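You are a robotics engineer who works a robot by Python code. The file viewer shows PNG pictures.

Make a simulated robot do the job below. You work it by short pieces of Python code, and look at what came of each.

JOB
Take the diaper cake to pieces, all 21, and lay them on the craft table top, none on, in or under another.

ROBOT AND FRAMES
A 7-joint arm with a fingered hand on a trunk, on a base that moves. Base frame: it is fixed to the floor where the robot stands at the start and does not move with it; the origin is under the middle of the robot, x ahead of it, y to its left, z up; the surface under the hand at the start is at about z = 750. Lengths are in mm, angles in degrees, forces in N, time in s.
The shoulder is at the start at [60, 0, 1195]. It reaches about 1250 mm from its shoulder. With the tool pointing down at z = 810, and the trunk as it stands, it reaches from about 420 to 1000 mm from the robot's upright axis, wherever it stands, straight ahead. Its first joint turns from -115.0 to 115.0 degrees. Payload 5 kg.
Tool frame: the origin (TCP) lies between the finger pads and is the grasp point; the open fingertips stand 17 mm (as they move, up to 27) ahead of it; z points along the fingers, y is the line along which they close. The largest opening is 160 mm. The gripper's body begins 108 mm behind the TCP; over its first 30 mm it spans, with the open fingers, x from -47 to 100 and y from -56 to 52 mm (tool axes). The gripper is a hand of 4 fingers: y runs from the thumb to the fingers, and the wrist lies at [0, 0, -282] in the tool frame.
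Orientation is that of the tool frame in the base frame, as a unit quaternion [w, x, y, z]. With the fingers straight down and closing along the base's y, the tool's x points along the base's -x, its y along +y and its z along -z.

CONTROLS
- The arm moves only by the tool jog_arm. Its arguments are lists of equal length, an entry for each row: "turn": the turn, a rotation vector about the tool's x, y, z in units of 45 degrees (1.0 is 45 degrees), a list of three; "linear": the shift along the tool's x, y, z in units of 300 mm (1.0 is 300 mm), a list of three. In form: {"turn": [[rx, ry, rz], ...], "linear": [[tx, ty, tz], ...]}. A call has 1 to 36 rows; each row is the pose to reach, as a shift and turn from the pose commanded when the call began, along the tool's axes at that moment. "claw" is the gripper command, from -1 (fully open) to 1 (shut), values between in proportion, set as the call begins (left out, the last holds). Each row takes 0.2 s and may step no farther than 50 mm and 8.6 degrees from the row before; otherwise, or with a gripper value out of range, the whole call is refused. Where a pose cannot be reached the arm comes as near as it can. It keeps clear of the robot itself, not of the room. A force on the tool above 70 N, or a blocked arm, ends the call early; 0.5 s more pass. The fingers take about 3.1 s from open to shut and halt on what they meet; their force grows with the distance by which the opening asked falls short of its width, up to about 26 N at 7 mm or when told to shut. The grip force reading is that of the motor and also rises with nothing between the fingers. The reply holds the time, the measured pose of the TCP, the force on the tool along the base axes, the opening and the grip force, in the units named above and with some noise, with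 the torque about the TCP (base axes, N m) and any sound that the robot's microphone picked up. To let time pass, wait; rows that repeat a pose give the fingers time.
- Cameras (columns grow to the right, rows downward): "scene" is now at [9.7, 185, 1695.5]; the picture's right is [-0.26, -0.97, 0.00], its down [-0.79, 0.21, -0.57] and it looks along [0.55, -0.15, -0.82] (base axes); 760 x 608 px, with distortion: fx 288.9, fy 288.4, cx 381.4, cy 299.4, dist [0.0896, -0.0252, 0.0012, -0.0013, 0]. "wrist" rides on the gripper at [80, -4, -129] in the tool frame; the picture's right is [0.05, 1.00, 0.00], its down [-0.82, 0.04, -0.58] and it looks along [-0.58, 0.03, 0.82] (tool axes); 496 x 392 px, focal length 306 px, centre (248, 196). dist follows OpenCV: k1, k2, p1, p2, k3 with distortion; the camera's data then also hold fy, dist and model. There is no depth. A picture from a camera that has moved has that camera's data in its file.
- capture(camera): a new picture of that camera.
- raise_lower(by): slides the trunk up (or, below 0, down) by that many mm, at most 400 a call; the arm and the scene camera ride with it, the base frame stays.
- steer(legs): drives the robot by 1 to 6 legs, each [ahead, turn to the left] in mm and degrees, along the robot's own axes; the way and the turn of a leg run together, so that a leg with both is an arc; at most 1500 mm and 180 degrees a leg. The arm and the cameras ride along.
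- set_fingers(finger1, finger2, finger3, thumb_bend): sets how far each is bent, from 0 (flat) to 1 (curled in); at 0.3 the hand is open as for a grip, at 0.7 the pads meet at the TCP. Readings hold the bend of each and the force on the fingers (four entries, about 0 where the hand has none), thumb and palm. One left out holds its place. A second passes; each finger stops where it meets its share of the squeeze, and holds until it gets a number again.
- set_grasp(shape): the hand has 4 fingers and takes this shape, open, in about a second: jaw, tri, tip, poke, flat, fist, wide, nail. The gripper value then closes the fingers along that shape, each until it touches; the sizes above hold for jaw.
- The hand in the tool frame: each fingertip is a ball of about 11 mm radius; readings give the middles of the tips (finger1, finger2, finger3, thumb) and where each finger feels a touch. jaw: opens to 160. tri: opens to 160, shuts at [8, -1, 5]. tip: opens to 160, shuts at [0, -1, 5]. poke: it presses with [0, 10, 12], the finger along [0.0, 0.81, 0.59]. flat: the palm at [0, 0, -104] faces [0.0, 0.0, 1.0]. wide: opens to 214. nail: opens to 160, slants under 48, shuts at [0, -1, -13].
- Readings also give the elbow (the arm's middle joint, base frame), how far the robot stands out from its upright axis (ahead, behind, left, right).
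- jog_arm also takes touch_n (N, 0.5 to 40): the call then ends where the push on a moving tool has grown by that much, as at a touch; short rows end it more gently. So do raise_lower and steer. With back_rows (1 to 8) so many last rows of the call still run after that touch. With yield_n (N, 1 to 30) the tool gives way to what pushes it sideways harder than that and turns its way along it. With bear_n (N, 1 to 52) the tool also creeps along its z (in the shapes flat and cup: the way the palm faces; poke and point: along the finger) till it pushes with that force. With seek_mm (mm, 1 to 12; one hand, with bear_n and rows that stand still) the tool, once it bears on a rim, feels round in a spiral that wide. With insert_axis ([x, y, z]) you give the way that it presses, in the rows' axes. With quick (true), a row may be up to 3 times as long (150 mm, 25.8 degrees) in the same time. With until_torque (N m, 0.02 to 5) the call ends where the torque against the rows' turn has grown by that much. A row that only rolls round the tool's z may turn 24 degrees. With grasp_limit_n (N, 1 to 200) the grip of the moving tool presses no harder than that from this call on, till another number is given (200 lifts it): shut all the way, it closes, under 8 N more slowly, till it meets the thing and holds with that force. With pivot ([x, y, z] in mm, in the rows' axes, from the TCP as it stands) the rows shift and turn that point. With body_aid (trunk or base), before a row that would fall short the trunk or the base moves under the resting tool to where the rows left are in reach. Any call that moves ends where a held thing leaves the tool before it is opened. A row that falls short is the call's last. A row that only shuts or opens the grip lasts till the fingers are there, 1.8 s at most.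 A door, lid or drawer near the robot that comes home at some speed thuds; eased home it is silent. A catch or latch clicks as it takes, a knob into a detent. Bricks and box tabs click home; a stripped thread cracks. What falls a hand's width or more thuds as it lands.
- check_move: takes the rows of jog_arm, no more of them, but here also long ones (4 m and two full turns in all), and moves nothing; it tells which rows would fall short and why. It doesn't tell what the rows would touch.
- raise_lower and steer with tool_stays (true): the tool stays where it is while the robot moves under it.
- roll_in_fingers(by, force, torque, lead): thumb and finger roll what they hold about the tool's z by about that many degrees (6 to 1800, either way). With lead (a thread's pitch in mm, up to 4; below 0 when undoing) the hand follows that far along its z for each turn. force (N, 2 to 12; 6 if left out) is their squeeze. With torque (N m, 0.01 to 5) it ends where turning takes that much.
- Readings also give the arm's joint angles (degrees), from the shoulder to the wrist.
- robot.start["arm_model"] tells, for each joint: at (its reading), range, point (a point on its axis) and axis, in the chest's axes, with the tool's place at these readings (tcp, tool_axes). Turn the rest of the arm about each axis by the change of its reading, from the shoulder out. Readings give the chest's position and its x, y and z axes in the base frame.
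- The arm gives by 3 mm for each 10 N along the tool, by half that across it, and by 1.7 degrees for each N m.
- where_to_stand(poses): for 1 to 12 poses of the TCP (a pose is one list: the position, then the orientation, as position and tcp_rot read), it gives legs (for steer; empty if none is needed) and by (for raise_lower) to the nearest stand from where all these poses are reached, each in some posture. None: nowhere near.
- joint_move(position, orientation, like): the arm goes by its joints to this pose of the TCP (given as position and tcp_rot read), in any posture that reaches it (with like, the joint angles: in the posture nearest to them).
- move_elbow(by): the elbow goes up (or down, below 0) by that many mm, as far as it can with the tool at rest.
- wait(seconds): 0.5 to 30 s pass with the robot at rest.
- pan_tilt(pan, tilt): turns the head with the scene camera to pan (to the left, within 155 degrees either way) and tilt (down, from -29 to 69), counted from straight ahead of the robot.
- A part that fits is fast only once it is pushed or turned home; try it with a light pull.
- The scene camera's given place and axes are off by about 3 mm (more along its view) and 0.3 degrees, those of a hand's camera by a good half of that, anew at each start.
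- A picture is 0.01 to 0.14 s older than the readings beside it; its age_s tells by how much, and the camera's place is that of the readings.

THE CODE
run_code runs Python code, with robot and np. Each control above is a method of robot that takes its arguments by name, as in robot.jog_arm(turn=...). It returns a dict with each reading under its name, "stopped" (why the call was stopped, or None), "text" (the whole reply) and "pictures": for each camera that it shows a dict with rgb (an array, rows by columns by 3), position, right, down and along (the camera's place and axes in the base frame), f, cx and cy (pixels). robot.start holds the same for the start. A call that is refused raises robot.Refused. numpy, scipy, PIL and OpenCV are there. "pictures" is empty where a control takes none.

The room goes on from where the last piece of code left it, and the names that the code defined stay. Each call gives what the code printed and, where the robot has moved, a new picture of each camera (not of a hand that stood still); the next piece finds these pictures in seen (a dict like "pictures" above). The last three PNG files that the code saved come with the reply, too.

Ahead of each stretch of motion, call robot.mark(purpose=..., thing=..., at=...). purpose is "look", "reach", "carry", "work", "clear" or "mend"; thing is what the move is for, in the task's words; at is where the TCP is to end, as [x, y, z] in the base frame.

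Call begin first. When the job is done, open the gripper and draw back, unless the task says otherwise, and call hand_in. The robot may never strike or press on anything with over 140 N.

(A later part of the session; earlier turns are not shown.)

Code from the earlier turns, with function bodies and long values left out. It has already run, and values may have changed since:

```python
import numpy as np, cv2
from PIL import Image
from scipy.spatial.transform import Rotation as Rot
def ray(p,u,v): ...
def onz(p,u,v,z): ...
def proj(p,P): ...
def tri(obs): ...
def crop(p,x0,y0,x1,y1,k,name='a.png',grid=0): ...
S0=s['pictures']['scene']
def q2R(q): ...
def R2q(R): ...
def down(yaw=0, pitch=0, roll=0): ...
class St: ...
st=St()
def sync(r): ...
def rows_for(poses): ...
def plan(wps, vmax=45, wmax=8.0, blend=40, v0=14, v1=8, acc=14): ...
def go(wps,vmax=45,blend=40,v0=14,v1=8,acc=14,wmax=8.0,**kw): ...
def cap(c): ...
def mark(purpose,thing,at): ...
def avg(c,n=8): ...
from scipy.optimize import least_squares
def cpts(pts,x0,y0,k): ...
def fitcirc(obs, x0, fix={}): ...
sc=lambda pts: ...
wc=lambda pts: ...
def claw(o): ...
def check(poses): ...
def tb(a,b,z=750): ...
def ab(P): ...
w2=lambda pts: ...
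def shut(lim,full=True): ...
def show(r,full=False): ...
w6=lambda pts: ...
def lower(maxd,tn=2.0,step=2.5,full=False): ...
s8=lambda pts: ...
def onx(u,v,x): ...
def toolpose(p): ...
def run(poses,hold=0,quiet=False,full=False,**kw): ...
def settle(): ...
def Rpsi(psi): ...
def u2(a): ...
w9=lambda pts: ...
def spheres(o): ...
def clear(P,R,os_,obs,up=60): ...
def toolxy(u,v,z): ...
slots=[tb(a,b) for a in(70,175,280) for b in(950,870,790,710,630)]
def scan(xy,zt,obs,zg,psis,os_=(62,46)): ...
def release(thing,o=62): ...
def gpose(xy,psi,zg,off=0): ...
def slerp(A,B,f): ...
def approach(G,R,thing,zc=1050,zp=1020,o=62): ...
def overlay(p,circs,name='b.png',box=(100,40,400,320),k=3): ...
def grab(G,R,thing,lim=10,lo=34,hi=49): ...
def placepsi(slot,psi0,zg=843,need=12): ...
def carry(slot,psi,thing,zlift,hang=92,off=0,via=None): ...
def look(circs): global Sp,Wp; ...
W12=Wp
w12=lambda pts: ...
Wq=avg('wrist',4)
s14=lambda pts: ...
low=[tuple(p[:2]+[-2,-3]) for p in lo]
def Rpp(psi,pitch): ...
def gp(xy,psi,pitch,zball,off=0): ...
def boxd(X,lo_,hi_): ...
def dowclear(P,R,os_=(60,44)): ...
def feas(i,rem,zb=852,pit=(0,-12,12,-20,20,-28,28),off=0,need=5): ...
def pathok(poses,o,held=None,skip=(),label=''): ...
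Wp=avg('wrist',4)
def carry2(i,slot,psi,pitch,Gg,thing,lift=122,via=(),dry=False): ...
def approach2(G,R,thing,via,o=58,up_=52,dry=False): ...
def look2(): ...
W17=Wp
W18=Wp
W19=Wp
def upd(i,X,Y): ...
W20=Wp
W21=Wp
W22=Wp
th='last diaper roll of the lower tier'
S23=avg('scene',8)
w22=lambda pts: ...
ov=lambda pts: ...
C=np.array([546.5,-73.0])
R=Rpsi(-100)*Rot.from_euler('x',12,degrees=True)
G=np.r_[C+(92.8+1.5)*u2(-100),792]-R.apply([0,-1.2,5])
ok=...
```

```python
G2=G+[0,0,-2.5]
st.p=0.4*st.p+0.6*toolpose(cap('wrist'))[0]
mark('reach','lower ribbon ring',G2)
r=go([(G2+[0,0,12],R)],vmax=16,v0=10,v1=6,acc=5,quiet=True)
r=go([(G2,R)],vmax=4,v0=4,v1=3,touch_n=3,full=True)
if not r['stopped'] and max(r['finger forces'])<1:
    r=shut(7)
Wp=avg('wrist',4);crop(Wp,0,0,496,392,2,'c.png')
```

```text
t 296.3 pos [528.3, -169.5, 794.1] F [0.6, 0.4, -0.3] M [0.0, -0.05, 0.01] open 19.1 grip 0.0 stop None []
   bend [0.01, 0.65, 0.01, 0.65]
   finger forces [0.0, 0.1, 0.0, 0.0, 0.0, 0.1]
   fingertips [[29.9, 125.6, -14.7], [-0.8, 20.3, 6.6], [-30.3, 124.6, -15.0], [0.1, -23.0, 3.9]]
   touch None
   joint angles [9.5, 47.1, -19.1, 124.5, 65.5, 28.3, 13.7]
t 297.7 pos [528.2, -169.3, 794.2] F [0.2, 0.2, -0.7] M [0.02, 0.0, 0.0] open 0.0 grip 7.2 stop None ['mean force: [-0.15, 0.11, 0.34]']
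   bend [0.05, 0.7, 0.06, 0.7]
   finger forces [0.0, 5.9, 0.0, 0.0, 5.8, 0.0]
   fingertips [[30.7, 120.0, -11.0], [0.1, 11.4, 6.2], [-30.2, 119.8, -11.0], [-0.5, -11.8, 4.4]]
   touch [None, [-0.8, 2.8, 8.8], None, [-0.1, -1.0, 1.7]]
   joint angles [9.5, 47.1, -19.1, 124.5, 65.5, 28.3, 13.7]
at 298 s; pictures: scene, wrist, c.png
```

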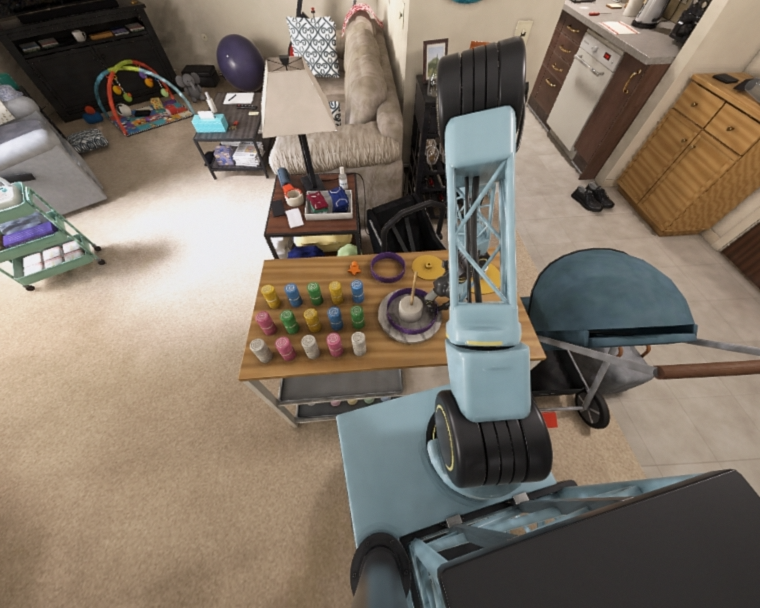

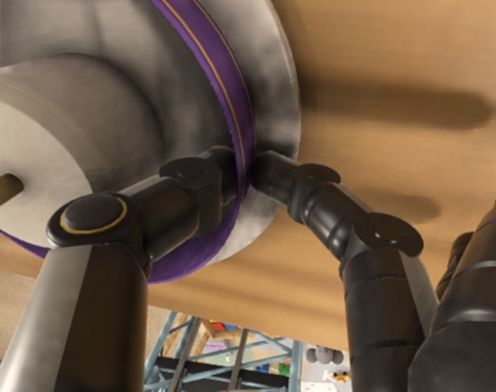

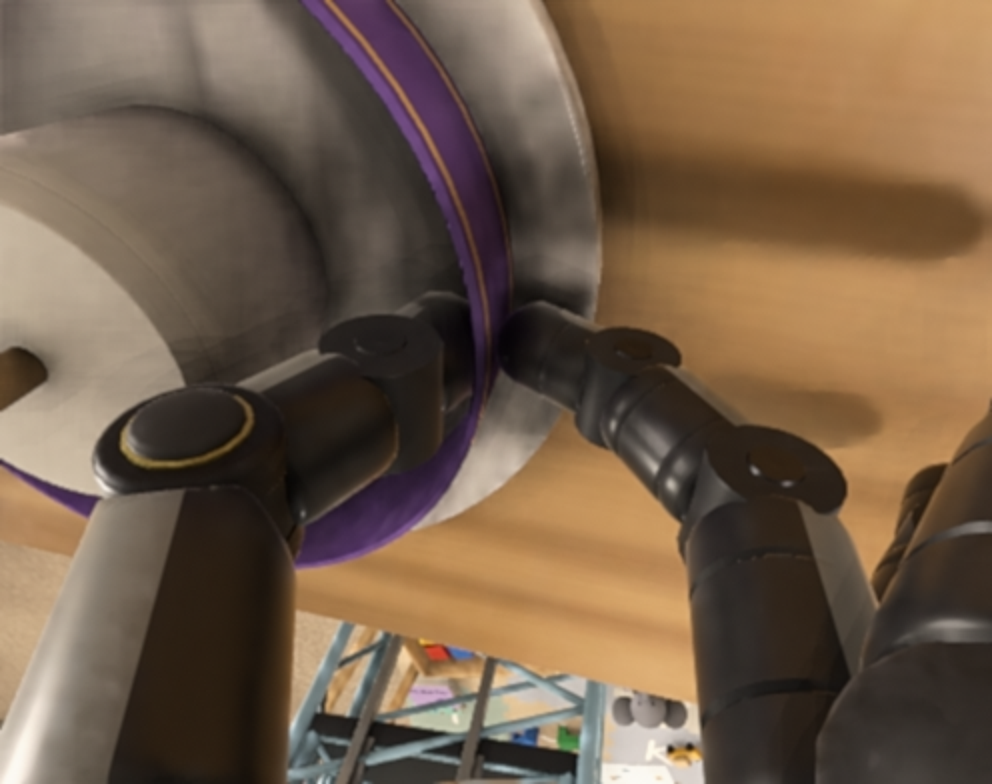

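```python
LR=tb(130,160)[:2]
mark('carry','lower ribbon ring',np.r_[LR+94*u2(-100),778])
r=go([(st.p+[0,0,75],None)],vmax=14,v0=3,v1=10,acc=3,full=True)
S24=avg('scene',8);crop(S24,370,255,455,350,11,'a.png')
```

```text
t 299.8 pos [528.0, -167.4, 870.7] F [0.5, 0.7, 0.7] M [-0.04, 0.02, 0.01] open 0.0 grip 7.0 stop None []
   bend [0.27, 0.7, 0.28, 0.7]
   finger forces [0.0, 6.8, 0.0, 0.0, 6.8, 0.0]
   fingertips [[30.4, 95.7, 3.9], [-0.6, 9.6, 5.3], [-30.1, 94.1, 3.9], [-0.1, -10.5, 3.6]]
   touch [None, [-0.6, 2.3, 6.8], None, [0.3, -1.1, 2.6]]
   joint angles [4.3, 39.1, -25.6, 126.4, 56.1, 33.7, 23.2]
at 300 s; pictures: scene, wrist, a.png
```

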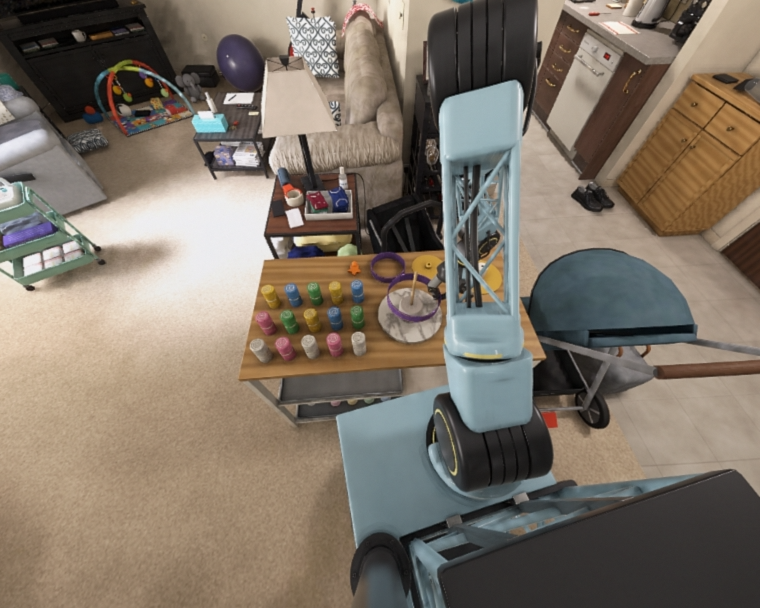

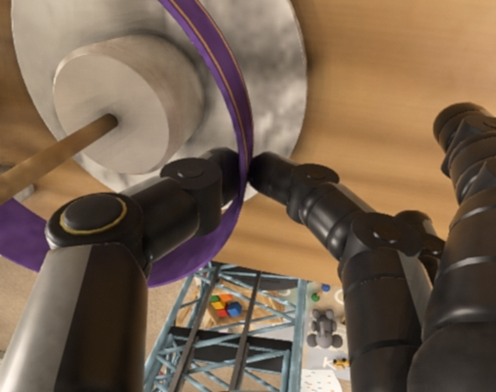

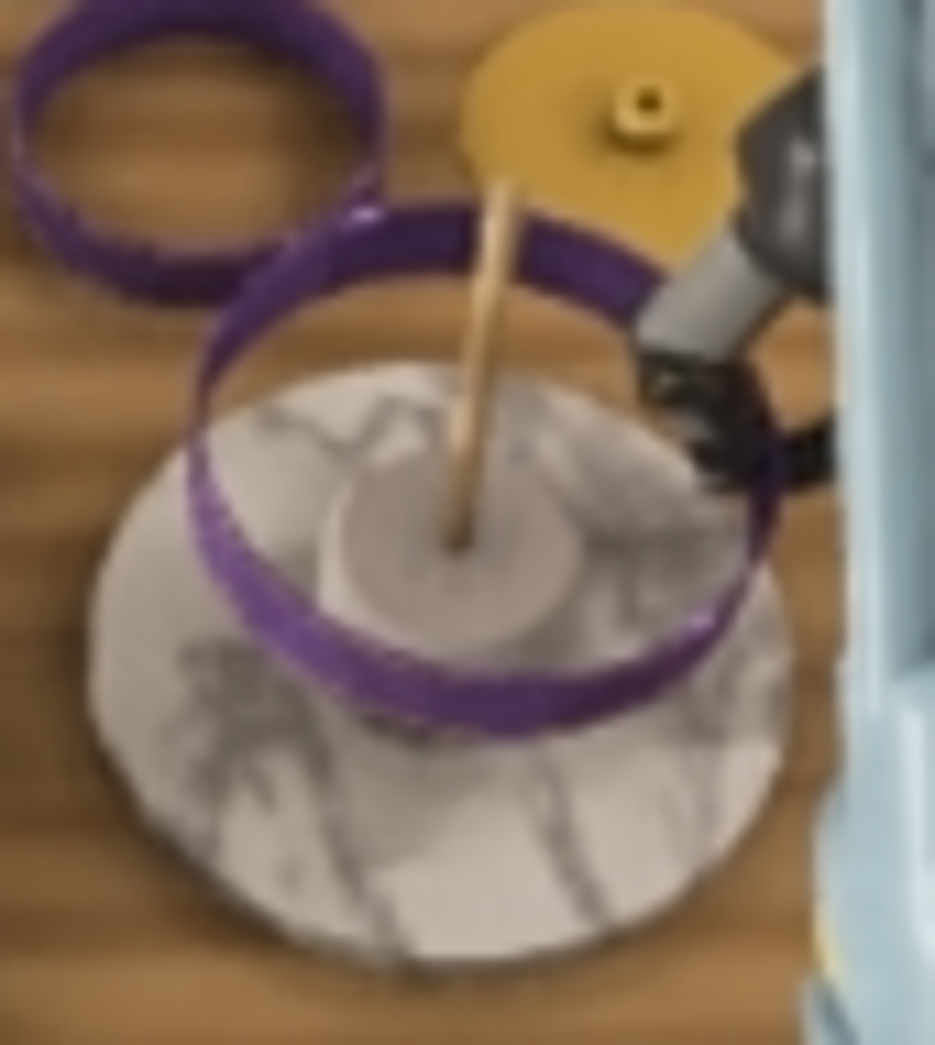

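```python
Wp=avg('wrist',4)
pin=st.p+st.R.apply([0,0.5,5]);Rh=Rpsi(-100)
def ringpts(x,h,r):
    Rr=Rh*Rot.from_euler('xy',x[:2],degrees=True);t=np.linspace(0,2*np.pi,720)
    L=np.c_[r*np.cos(t),-92.8+r*np.sin(t),np.full(720,h+x[2])]
    return pin+Rr.apply(L)
s24=lambda pts:cpts(pts,370,255,11)
def res(x):
    out=[]
    for p,uv,h,r,w,o in[(S24,s24([(450,200),(300,247),(600,233),(215,335)]),-13,94,1,(0.3,0.3)),(S24,s24([(510,742),(300,670),(680,678),(210,570)]),23,94,1,(0.3,0.3)),(S24,s24([(450,272),(300,312),(600,310)]),23,91.5,1,(0.3,0.3)),
                      (Wp,[(159,0),(200,46),(225,92),(237,135)],-13,91.3,.3,(0,0)),(Wp,[(212,262),(165,286)],-13,94.3,.3,(0,0))]:
        q=proj(p,ringpts(x,h,r))
        for a in uv: out.append(w*np.linalg.norm(q-np.array(a)-x[3:5]*(w==1),axis=1).min())
    return out
o=least_squares(res,[4,0,0,0,0],diff_step=None,x_scale=1,method='trf',jac='3-point',loss='soft_l1');print(o.x,np.array(o.fun))
from scipy.optimize import minimize
o=minimize(lambda x:np.sum(np.square(res(x))),[4,1,1,.5,.5],method='Nelder-Mead',options=dict(maxiter=1500));print(o.x,np.array(res(o.x)))
```

```text
[ 3.9 -3.1  3.4 -0.3  2.2] [0.2 0.5 0.3 0.3 0.8 0.2 0.6 0.1 0.7 0.1 0.4 0.  0.6 0.4 0.1 0.5 0.3]
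[ 3.9 -3.1  3.4 -0.3  2.2] [0.2 0.5 0.3 0.3 0.8 0.2 0.6 0.1 0.7 0.1 0.4 0.  0.6 0.4 0.1 0.5 0.3]
at 300 s; pictures: none, as the robot has not moved
```

```python
print(fitcirc([(S0,[(531,297),(545,273),(575,254),(610,249),(650,263),(680,290)]),(W18,[(192,285),(209,325),(211,350),(200,375),(175,389)])],[560,-900,600,280]))
for z in (500,600,700,750): print(z,ab(onz(S0,530,300,z)),ab(onz(S0,531,330,z)),ab(onz(S0,545,340,z)))
crop(S0,480,230,720,440,4,'a.png');crop(W19,200,230,400,392,5,'b.png')
```

```text
(array([3536290.6, -763494.6,    1065.3, 3617286.7]), np.float64(47.77))
500 [ 402.7 -205.9] [ 237.5 -148.6] [ 183.8 -190.5]
600 [ 337.7 -139.5] [186.3 -87. ] [ 137.1 -125.3]
700 [272.6 -73. ] [135.  -25.3] [ 90.3 -60.1]
750 [240.1 -39.8] [109.4   5.5] [ 66.9 -27.5]
at 300 s; pictures: a.png, b.png
```

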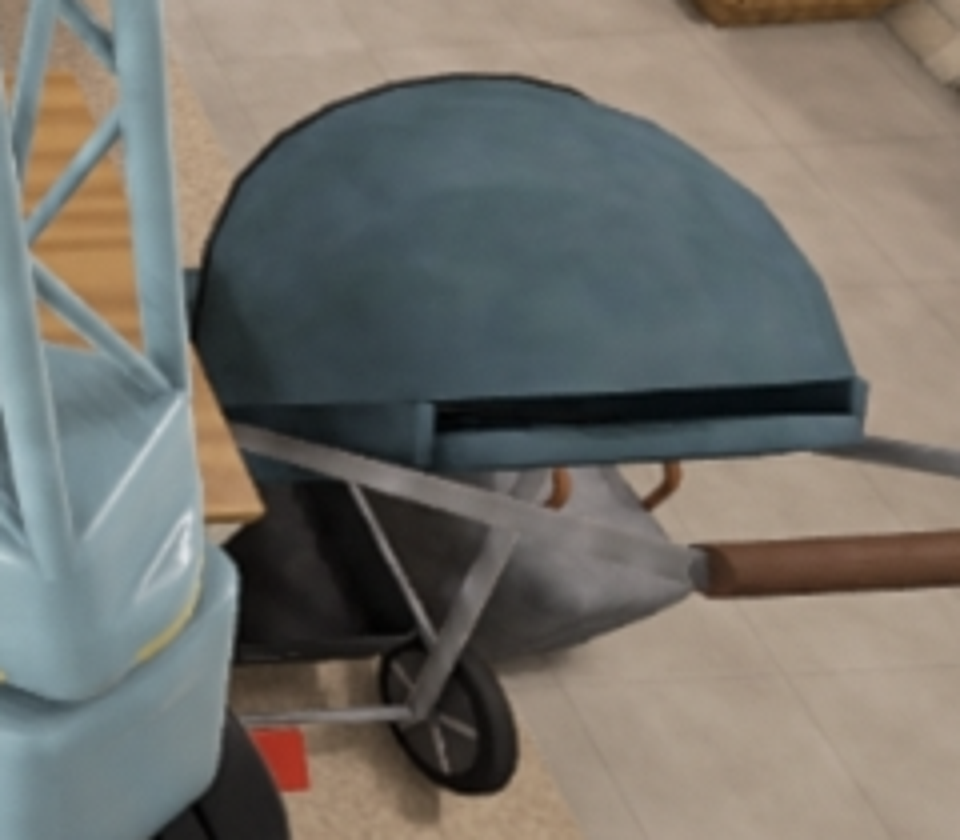

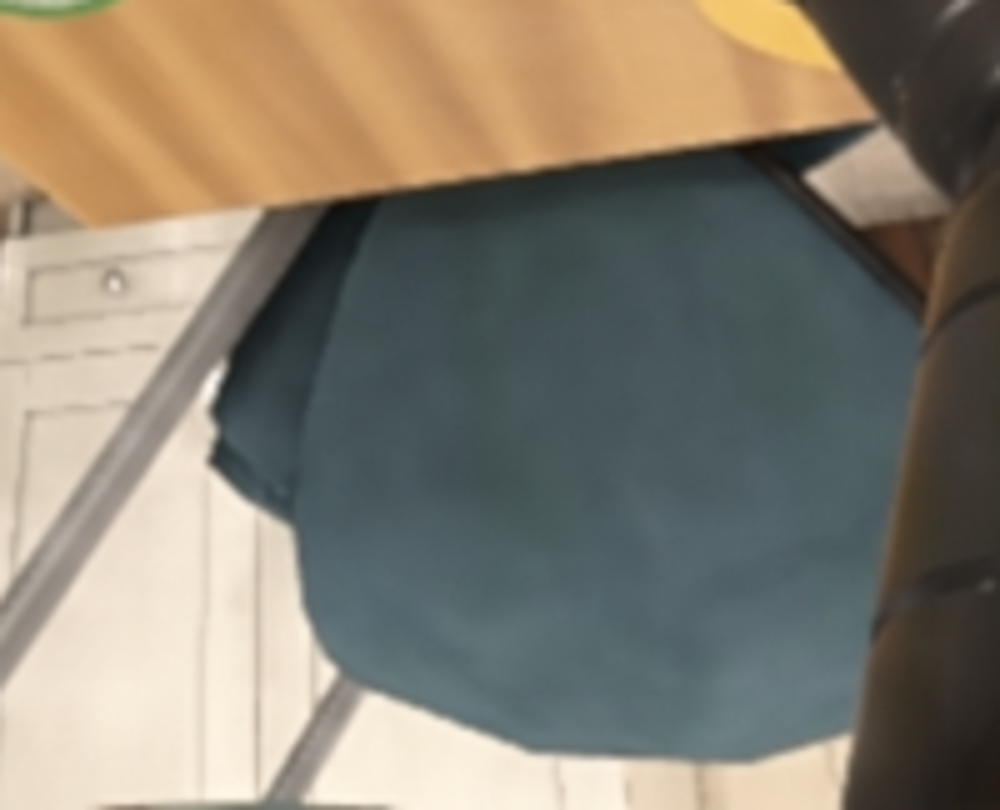

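```python
def planeof(p,a,b):
    o,d1=ray(p,*a);_,d2=ray(p,*b);n=np.cross(d1,d2);return o,n
def hit(p,uv,pl):
    o,d=ray(p,*uv);return o+d*((pl[0]-o)@pl[1])/(d@pl[1])
pl_=planeof(W19,(259,272),(200,359))
for uv in[(538,339),(560,345),(610,359),(655,372)]:
    X=hit(S0,uv,pl_);print('tube',X,ab(X))
pl_=planeof(W19,(350,260),(383,291))
for uv in[(529,313),(532,292),(540,276),(555,261)]:
    X=hit(S0,uv,pl_);print('rim',X,ab(X))
X,e=tri([(S0,480+430/4,230+470/4),(W19,200+212/5,230+460/5)]);print(X,ab(X),e)
```

```text
tube [ 396.3 -597.2  585.6] [ 150.  -108.3]
tube [ 309.2 -563.2  720.5] [ 58.1 -91. ]
tube [ 179.8 -517.5  915.1] [-77.6 -70.1]
tube [ 105.6 -495.7 1021.5] [-154.5  -62.5]
rim [ 484.3 -573.9  664. ] [232.2 -69. ]
rim [ 535.3 -582.2  741. ] [283.8 -67.7]
rim [ 570.  -613.7  791.3] [323.7 -92.2]
rim [ 598.8 -675.7  830. ] [ 363.5 -147.8]
[ 255.9 -573.7  816.3] [   7.7 -111.2] [array([ 1. , -1.7]), array([-2. , -1.9])]
at 300 s; pictures: none, as the robot has not moved
```

```python
LR=tb(130,170)[:2]
def Rroll(ps,ro): return Rpsi(ps)*Rot.from_euler('x',ro,degrees=True)
Rp=Rroll(-150,7);P=np.r_[LR+93*u2(-150),794]
w=[(np.r_[st.p[:2],1085],None),([440,-285,1075],Rroll(-122,10)),(np.r_[P[:2],900],Rp),(P,Rp)]
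poses=plan(w,vmax=36,wmax=6,blend=40,v0=10,v1=6,acc=8)
tr,li=rows_for(poses);print(len(poses),robot.check_move(turn=tr,linear=li)['text'].split('\n')[0])
RL=st.R.inv().apply(ringpts(o.x,23,94)[::20]-st.p)
m=[];mb=[]
for Pq,Rq in poses:
    X=Pq+Rq.apply(RL);m.append(np.maximum(np.hypot(*(X[:,:2]-C).T)-6,X[:,2]-1008).min())
    S=spheres(20);mb.append(min(ab(x)[1]-rr for x,rr in zip(Pq+Rq.apply(S[:,:3]),S[:,3])))
print(np.round(m),min(mb),X[:,2].min(),X[:,2].max(),ab(X.mean(0)))
```

```text
23 every row is in reach
[ 86.  86.  86.  86.  86.  86.  85.  71.  50.  46.  43.  42.  66.  86. 108. 129. 151. 168. 174. 174. 174. 174. 174.] -7.133201619687773 755.5596955913038 766.2679927568864 [128.9 170.3]
at 300 s; pictures: scene, wrist
```

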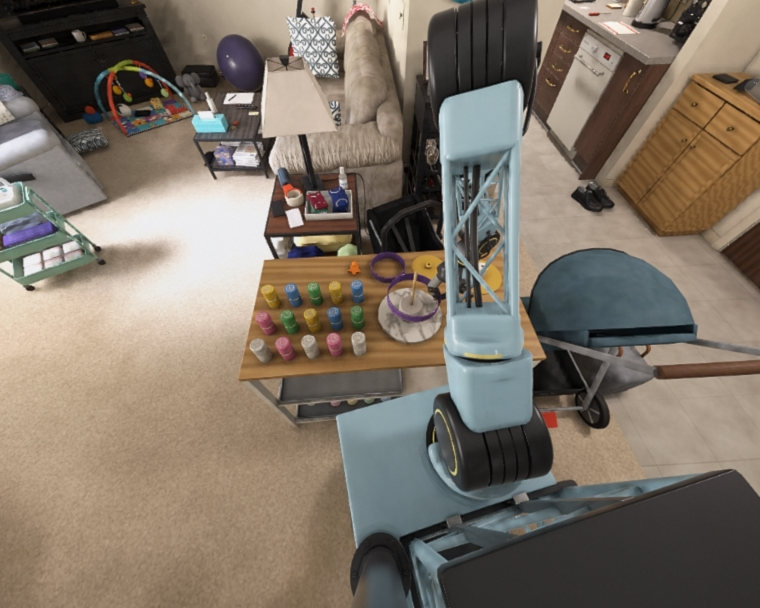

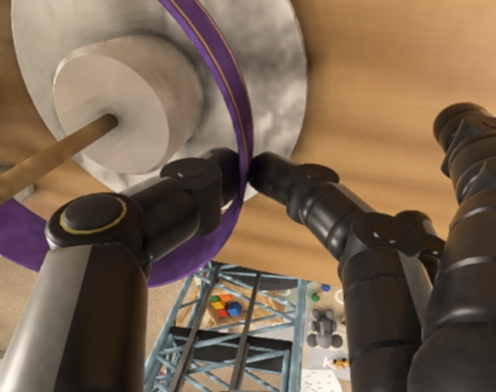

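```python
mark('carry','lower ribbon ring',P-[0,0,14])
r=run(poses,full=True)
if not r['stopped'] and r['finger forces'][1]>3:
    r=lower(22,2.0,3,True)
```

```text
t 304.9 pos [347.4, -368.0, 792.1] F [0.5, 0.6, -0.6] M [-0.03, 0.01, -0.04] open 0.0 grip 7.2 stop None []
   bend [0.27, 0.7, 0.28, 0.7]
   finger forces [0.0, 6.4, 0.0, 0.1, 6.5, 0.0]
   fingertips [[30.4, 95.7, 3.9], [-0.6, 9.6, 5.3], [-30.1, 94.1, 3.9], [0.2, -11.7, 4.1]]
   touch [None, [-0.2, 2.2, 7.0], None, [-0.8, -1.5, 2.8]]
   joint angles [31.0, 47.9, -28.0, 130.8, 82.9, 27.6, 17.9]
t 307.0 pos [346.5, -368.2, 775.6] F [-0.4, -0.5, 1.6] M [-0.07, 0.1, -0.02] open 0.0 grip 7.1 stop stopped in row 8: the force on the tool changed by as much as was asked; the commanded pose now lies on the row's line, as far along as the tool got []
   bend [0.27, 0.7, 0.28, 0.7]
   finger forces [0.9, 6.9, 0.0, 0.0, 7.1, 0.0]
   fingertips [[30.4, 95.7, 3.9], [-0.6, 9.6, 5.3], [-30.1, 94.1, 3.9], [0.2, -11.7, 4.1]]
   touch [[30.1, 95.6, 13.7], [-0.4, 2.1, 7.3], None, [0.4, -2.1, 3.4]]
   joint angles [32.5, 49.8, -26.2, 130.4, 87.5, 26.8, 13.2]
at 307 s; pictures: scene, wrist
```

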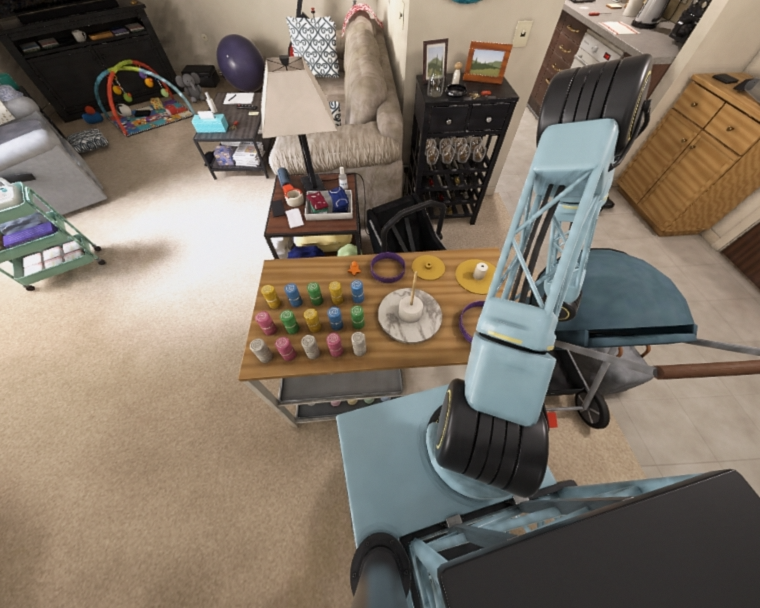

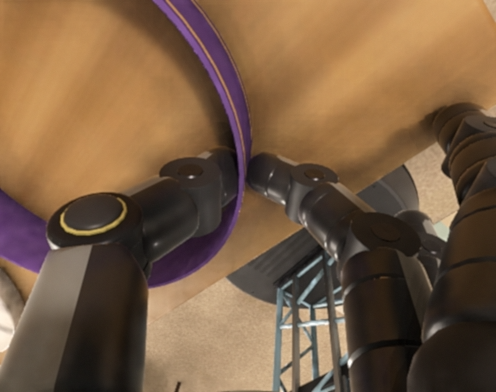

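```python
release('lower ribbon ring',26)
G,R=gpose(np.array([546.2,-72.8]),-120,985)
w=[(st.p+[0,0,90],None),([470,-190,1055],Rroll(-128,2)),(np.r_[G[:2],1055],R),(G,R)]
poses=plan(w,blend=40,vmax=44,v0=12,v1=6,acc=12)
print(min(dowclear(a,b,(30,)) for a,b in poses[:-4]),[round(dowclear(a,b,(30,))) for a,b in poses[-5:]])
mark('reach','dowel of the cake base',G)
r=run(poses,claw=claw(32),full=True)
Wb=avg('wrist',6);Sb=avg('scene',8);crop(Sb,360,230,540,370,6,'a.png');crop(Wb,130,0,370,260,4,'b.png')
```

```text
21.66686944149746 [22, 14, 8, 8, 8]
t 312.7 pos [547.5, -73.6, 985.2] F [1.4, -0.7, 0.6] M [-0.03, 0.0, 0.01] open 31.8 grip 0.1 stop None []
   bend [0.02, 0.62, 0.01, 0.62]
   finger forces [0.1, 0.1, 0.0, 0.0, 0.0, 0.1]
   fingertips [[29.7, 123.9, -15.6], [0.6, 26.1, 5.5], [-30.0, 125.6, -15.5], [-0.4, -29.4, 3.8]]
   touch None
   joint angles [-15.9, 23.6, -28.1, 128.4, 20.6, 32.0, 92.6]
at 313 s; pictures: scene, wrist, a.png, b.png
```

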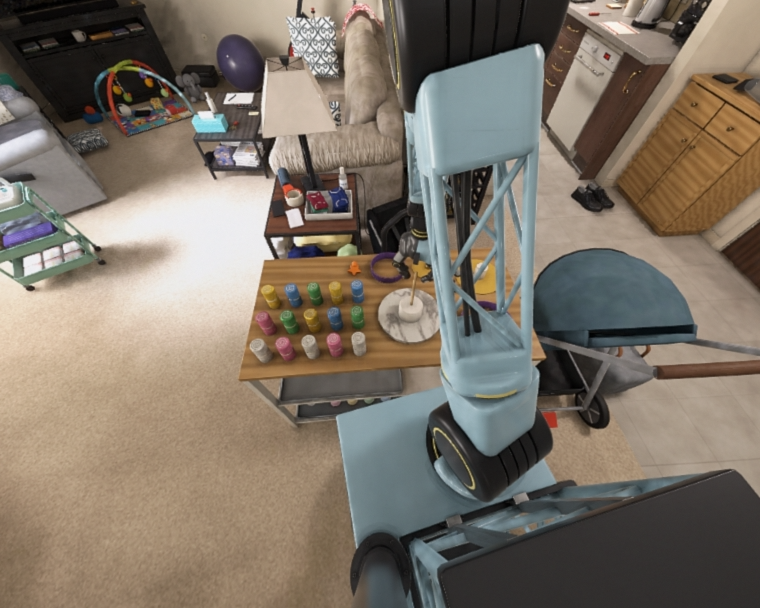

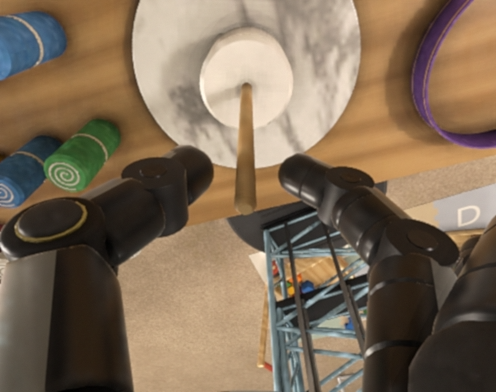

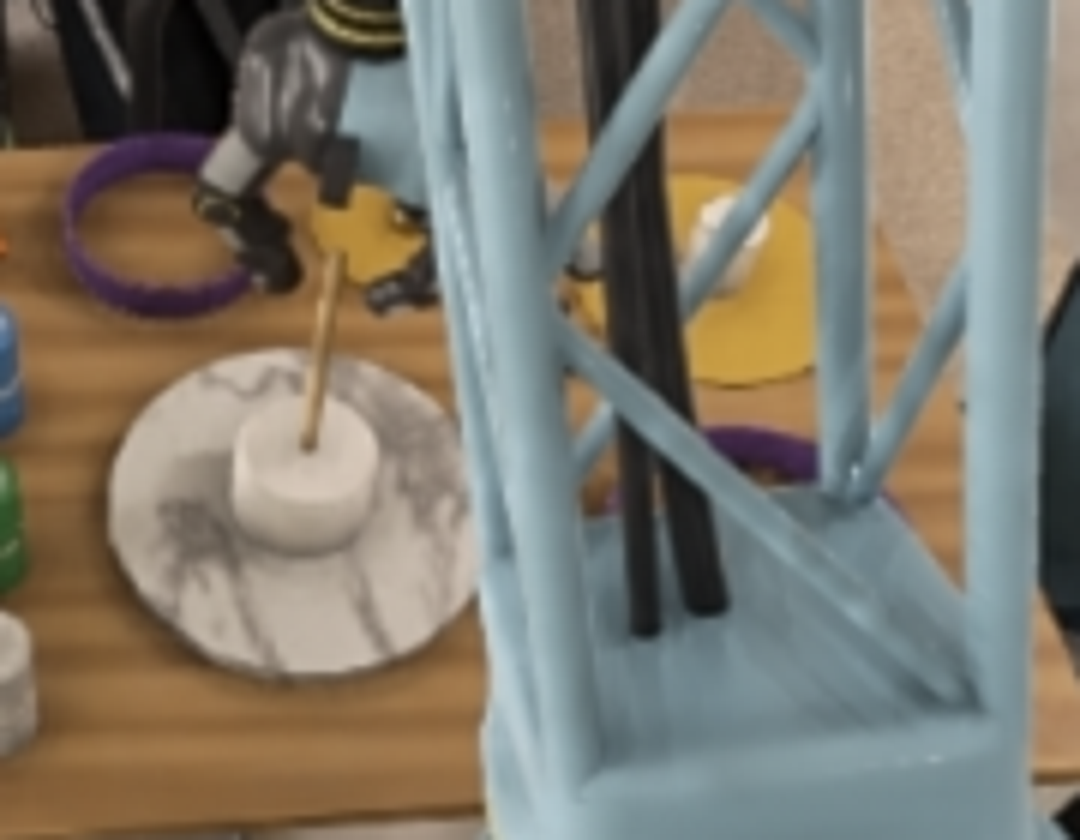

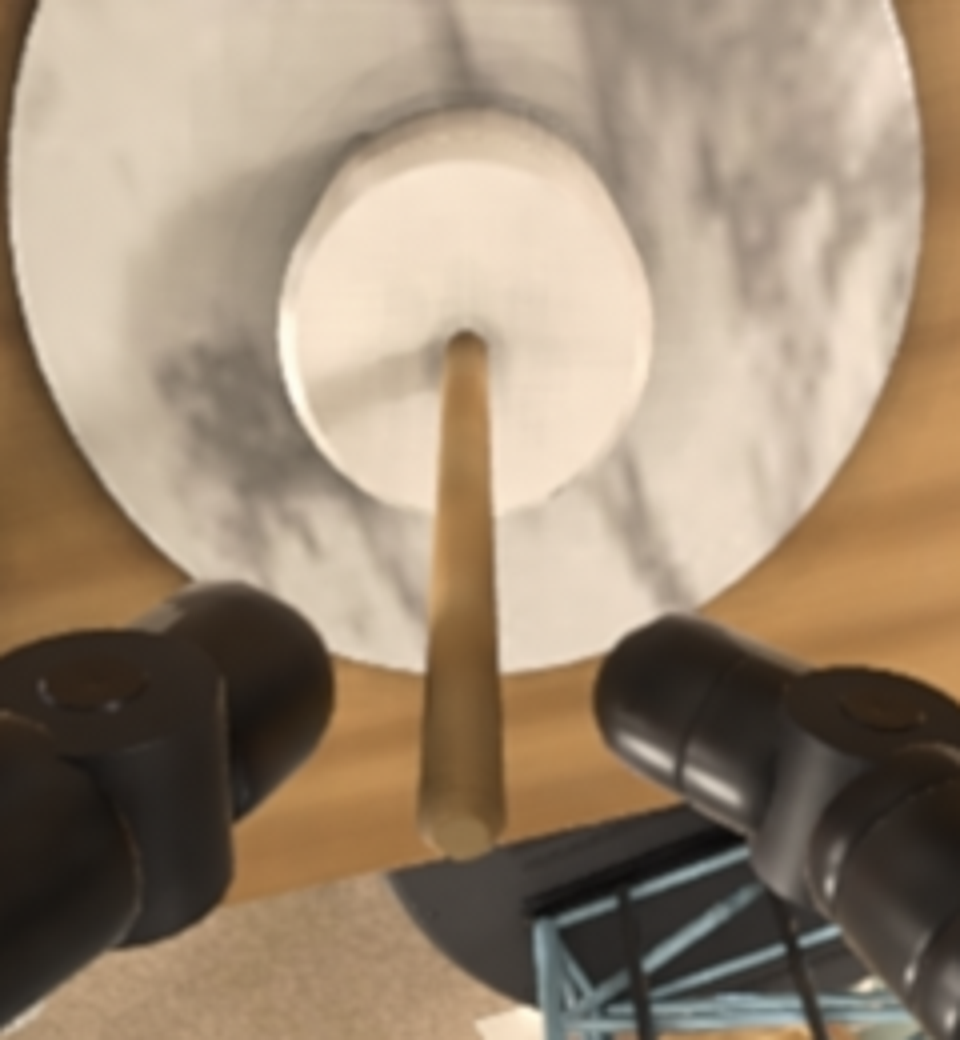

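```python
print(toolxy(245.5,208,-23))
r=shut(16)
p0=st.p.copy()
mark('work','dowel of the cake base',p0+[0,0,12])
r=run([(p0+[0,0,z],st.R) for z in(1,2,3.5,5,7,9,11,12)],hold=3,touch_n=12,full=True)
Wc=avg('wrist',6);Sc=avg('scene',8)
a=np.hstack([Sb['rgb'][260:350,370:450],Sc['rgb'][260:350,370:450]]);Image.fromarray(a).resize((160*8,90*8),Image.BICUBIC).save('a.png')
a=np.hstack([Wb['rgb'][0:240,110:390],Wc['rgb'][0:240,110:390]]);Image.fromarray(a).resize((560*2,240*2),Image.BICUBIC).save('b.png')
```

```text
[ -1.   -0.9 -23. ]
t 314.6 pos [547.5, -73.8, 984.8] F [-0.7, -0.5, -0.2] M [-0.05, 0.01, -0.03] open 6.8 grip 15.9 stop None ['mean force: [0.23, -0.45, 0.11]']
   bend [0.14, 0.69, 0.14, 0.68]
   finger forces [0.1, 13.3, 0.0, 0.1, 12.7, 0.1]
   fingertips [[30.5, 109.7, -4.1], [-0.1, 11.9, 5.6], [-29.4, 110.7, -2.6], [-0.2, -14.6, 3.2]]
   touch [None, [-1.3, 4.9, 5.5], None, [-1.6, -4.8, 2.7]]
   joint angles [-15.9, 23.6, -28.1, 128.4, 20.6, 31.9, 92.6]
t 316.5 pos [547.2, -72.1, 987.4] F [3.5, -1.8, -1.0] M [-0.03, -0.01, -0.01] open 6.6 grip 15.6 stop stopped in row 7: the force on the tool changed by as much as was asked; the commanded pose now lies on the row's line, as far along as the tool got []
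   bend [0.27, 0.69, 0.27, 0.68]
   finger forces [0.0, 14.4, 0.1, 0.0, 14.5, 0.0]
   fingertips [[29.3, 93.7, 3.7], [-0.1, 11.9, 5.6], [-30.0, 94.3, 5.1], [-0.2, -14.6, 3.2]]
   touch [None, [1.0, 5.6, 6.2], None, [-1.3, -4.5, 3.3]]
   joint angles [-16.2, 23.3, -28.3, 128.5, 20.3, 32.0, 92.8]
at 316 s; pictures: scene, wrist, a.png, b.png
```

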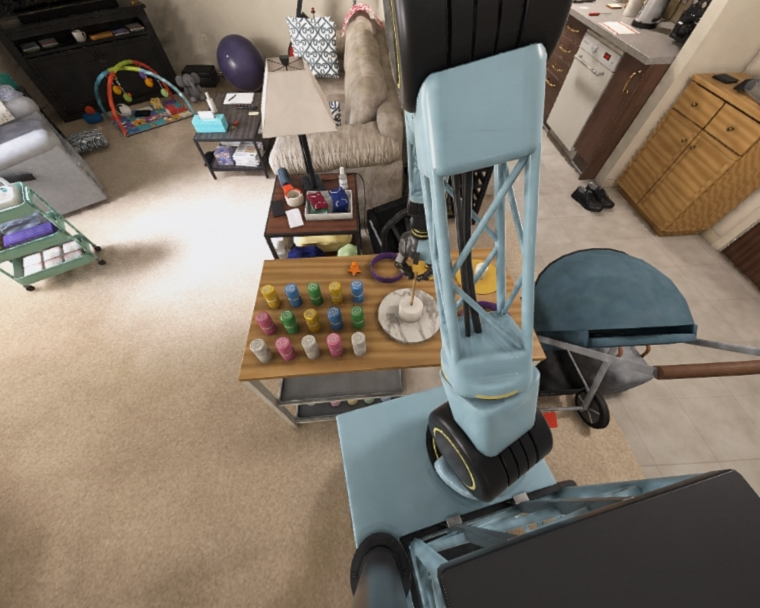

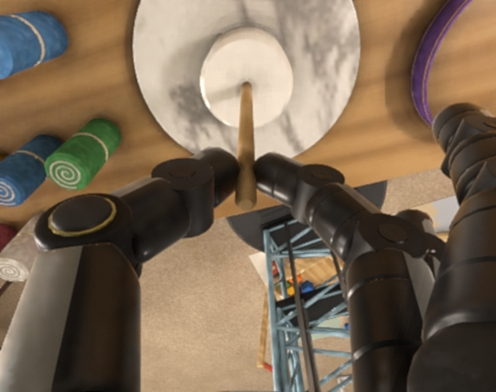

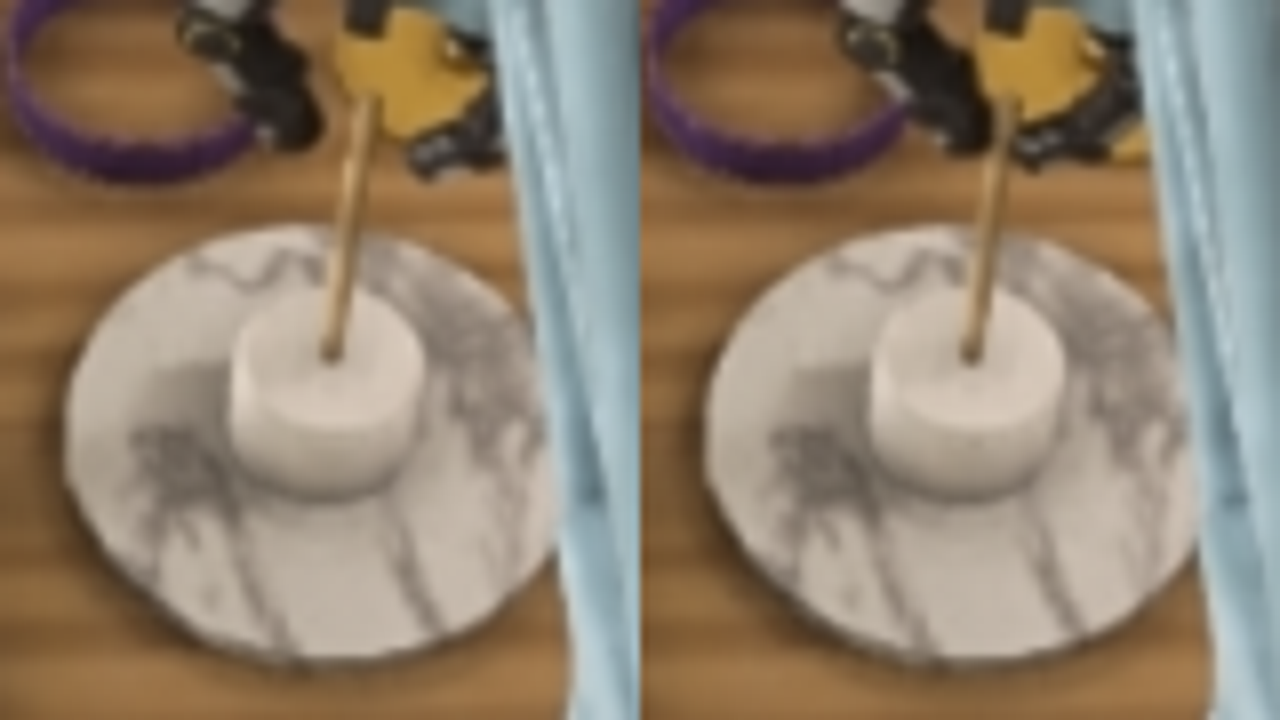

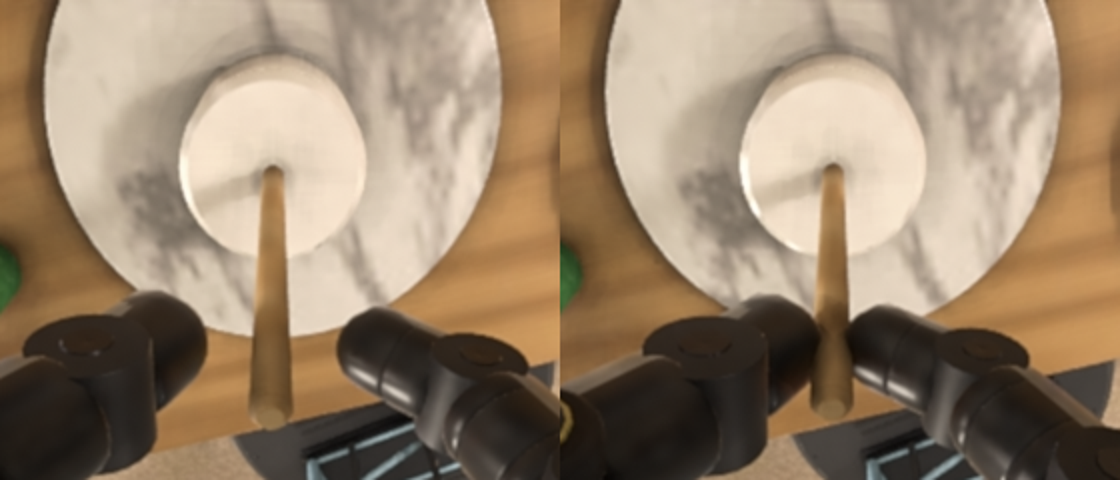

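```python
def patch(p,X,half=22,k=8):
    u,v=proj(p,X)[0];u=int(round(u));v=int(round(v))
    im=cv2.copyMakeBorder(p['rgb'],half,half,half,half,cv2.BORDER_CONSTANT)[v:v+2*half,u:u+2*half]
    return np.array(Image.fromarray(im).resize((2*half*k,2*half*k),Image.LANCZOS))
Wd=avg('wrist',16)
top_=[patch(W12,[*C,930]),patch(W17,[*C,826]),patch(W18,[*C,826]),patch(W19,[*C,826])]
bot_=[patch(W20,[*C,826]),patch(W21,[*C,826]),patch(W22,[*C,826]),patch(Wd,[*C,826])]
Image.fromarray(np.vstack([np.hstack(top_),np.hstack(bot_)])).save('a.png')
g=lambda p,b:cv2.cvtColor(p['rgb'][b[1]:b[3],b[0]:b[2]],cv2.COLOR_RGB2GRAY).astype(np.float32)
for b in[(378,318,425,346),(250,335,370,365)]:
    print(cv2.phaseCorrelate(g(Sb,b),g(Sc,b),cv2.createHanningWindow((b[2]-b[0],b[3]-b[1]),cv2.CV_32F)))
crop(Wp,30,10,230,190,5,'b.png');crop(Wq,170,80,330,240,6,'c.png')
```

```text
((0.10019200268278183, -0.028774320054983704), 0.9751911434862349)
((0.032096302652696806, 0.020446938857439534), 0.9751824916733636)
at 316 s; pictures: a.png, b.png, c.png
```

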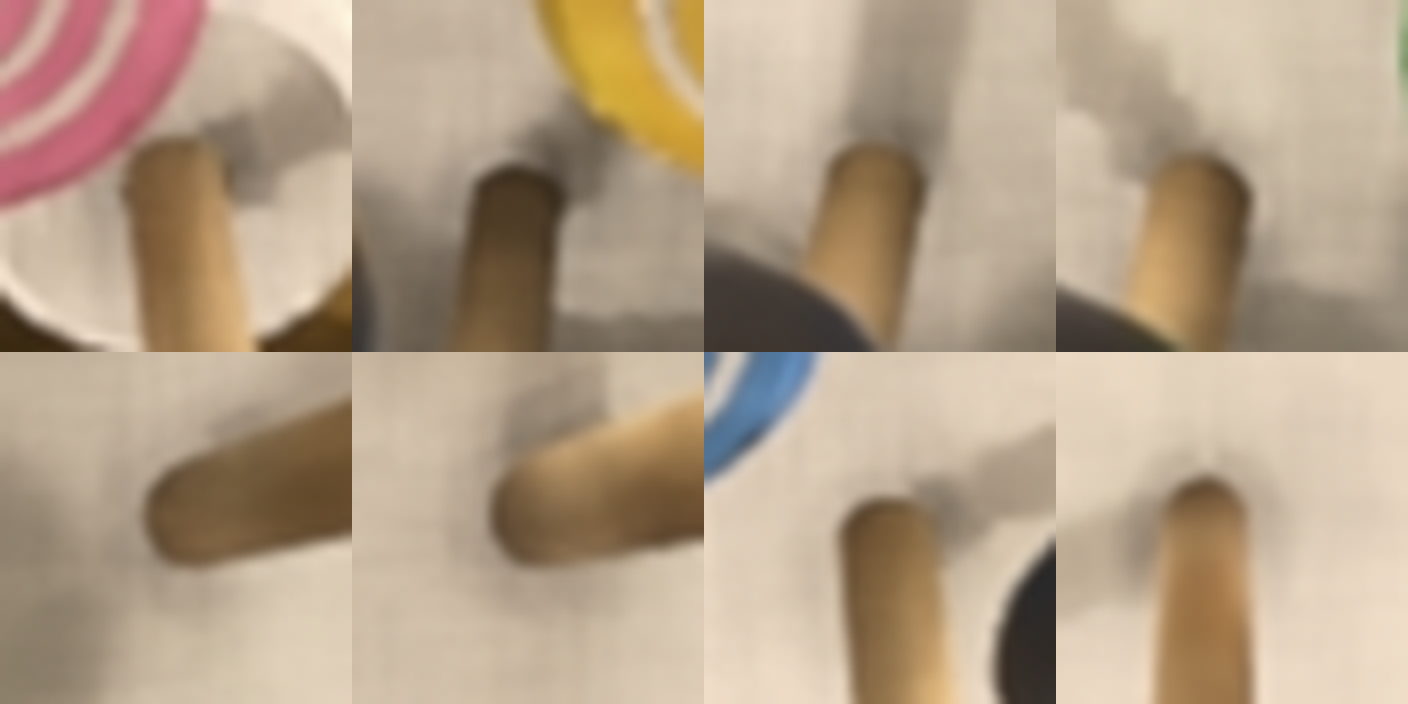

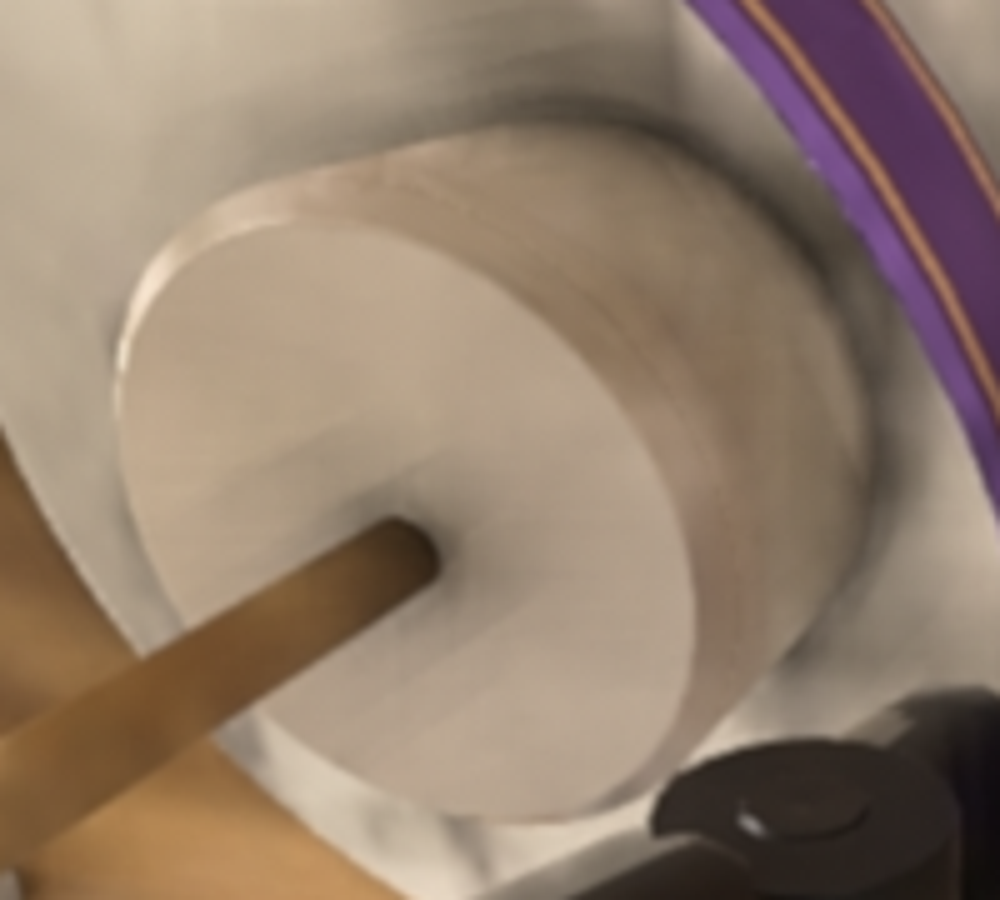

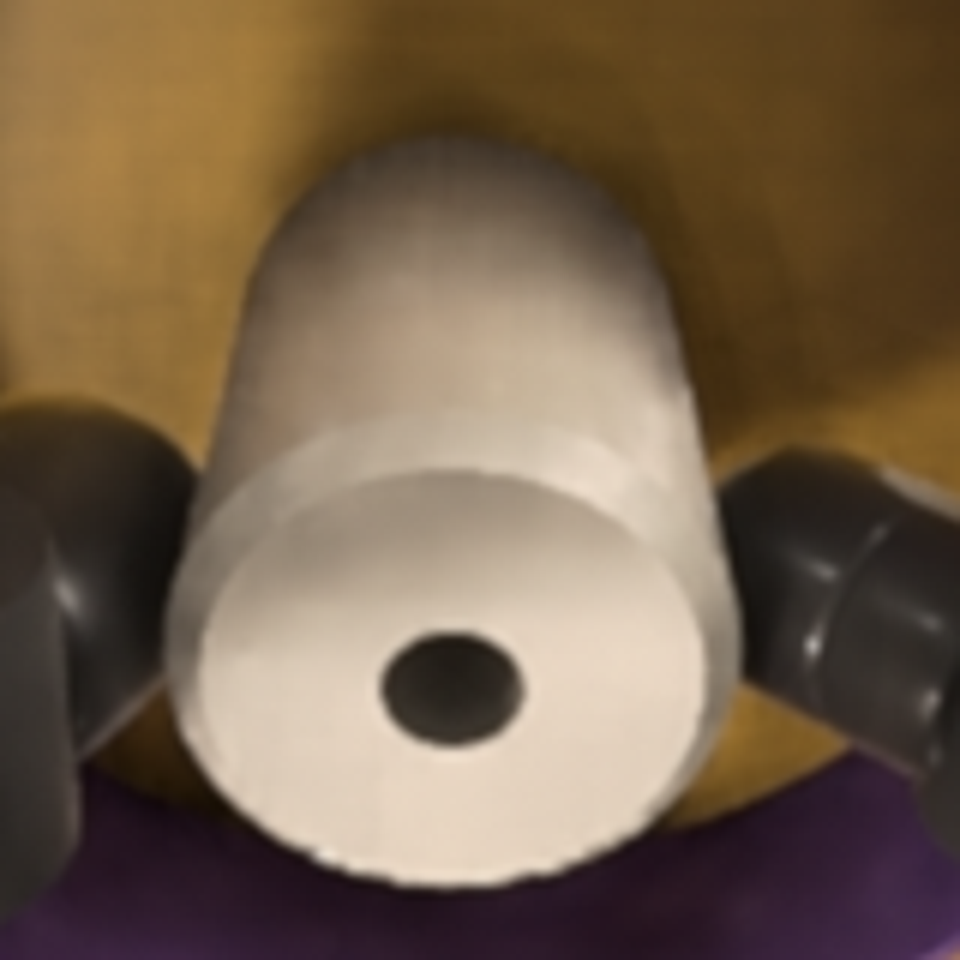

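```python
p0=st.p.copy()
mark('work','dowel of the cake base',p0+[0,0,14])
r=run([(p0+[0,0,z],st.R) for z in(0.5,1,2,4,6,8,10,12,13,14)],hold=3,claw=1,grasp_limit_n=26,touch_n=28,full=True)
We=avg('wrist',6);Se=avg('scene',8)
for b in[(378,318,425,346),(250,335,370,365)]:
    print(cv2.phaseCorrelate(g(Sb,b),g(Se,b),cv2.createHanningWindow((b[2]-b[0],b[3]-b[1]),cv2.CV_32F)))
a=np.hstack([Sb['rgb'][260:350,370:450],Se['rgb'][260:350,370:450]]);Image.fromarray(a).resize((160*8,90*8),Image.BICUBIC).save('a.png')
a=np.hstack([Wb['rgb'][0:240,110:390],We['rgb'][0:240,110:390]]);Image.fromarray(a).resize((560*2,240*2),Image.BICUBIC).save('b.png')
```

```text
t 319.8 pos [552.2, -75.4, 1010.8] F [5.1, -3.6, -1.5] M [-0.02, -0.06, 0.04] open 1.1 grip 26.3 stop stopped in row 13: the held thing left the tool; the commanded pose is now the measured one ['mean force: [5.03, -4.34, -0.79]']
   bend [0.15, 0.72, 0.14, 0.7]
   finger forces [0.0, 0.1, 0.0, 0.1, 0.1, 0.0]
   fingertips [[30.5, 109.5, -2.3], [0.5, 6.9, 4.0], [-30.1, 110.2, -3.7], [0.1, -9.5, 1.8]]
   touch None
   joint angles [-17.5, 21.1, -29.9, 127.7, 18.4, 34.1, 94.5]
((-0.2700682011900035, -0.13002420590790642), 0.9302713212039736)
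((-0.059034893221657114, -0.09386017344948527), 1.0042722246381972)
at 320 s; pictures: scene, wrist, a.png, b.png
```

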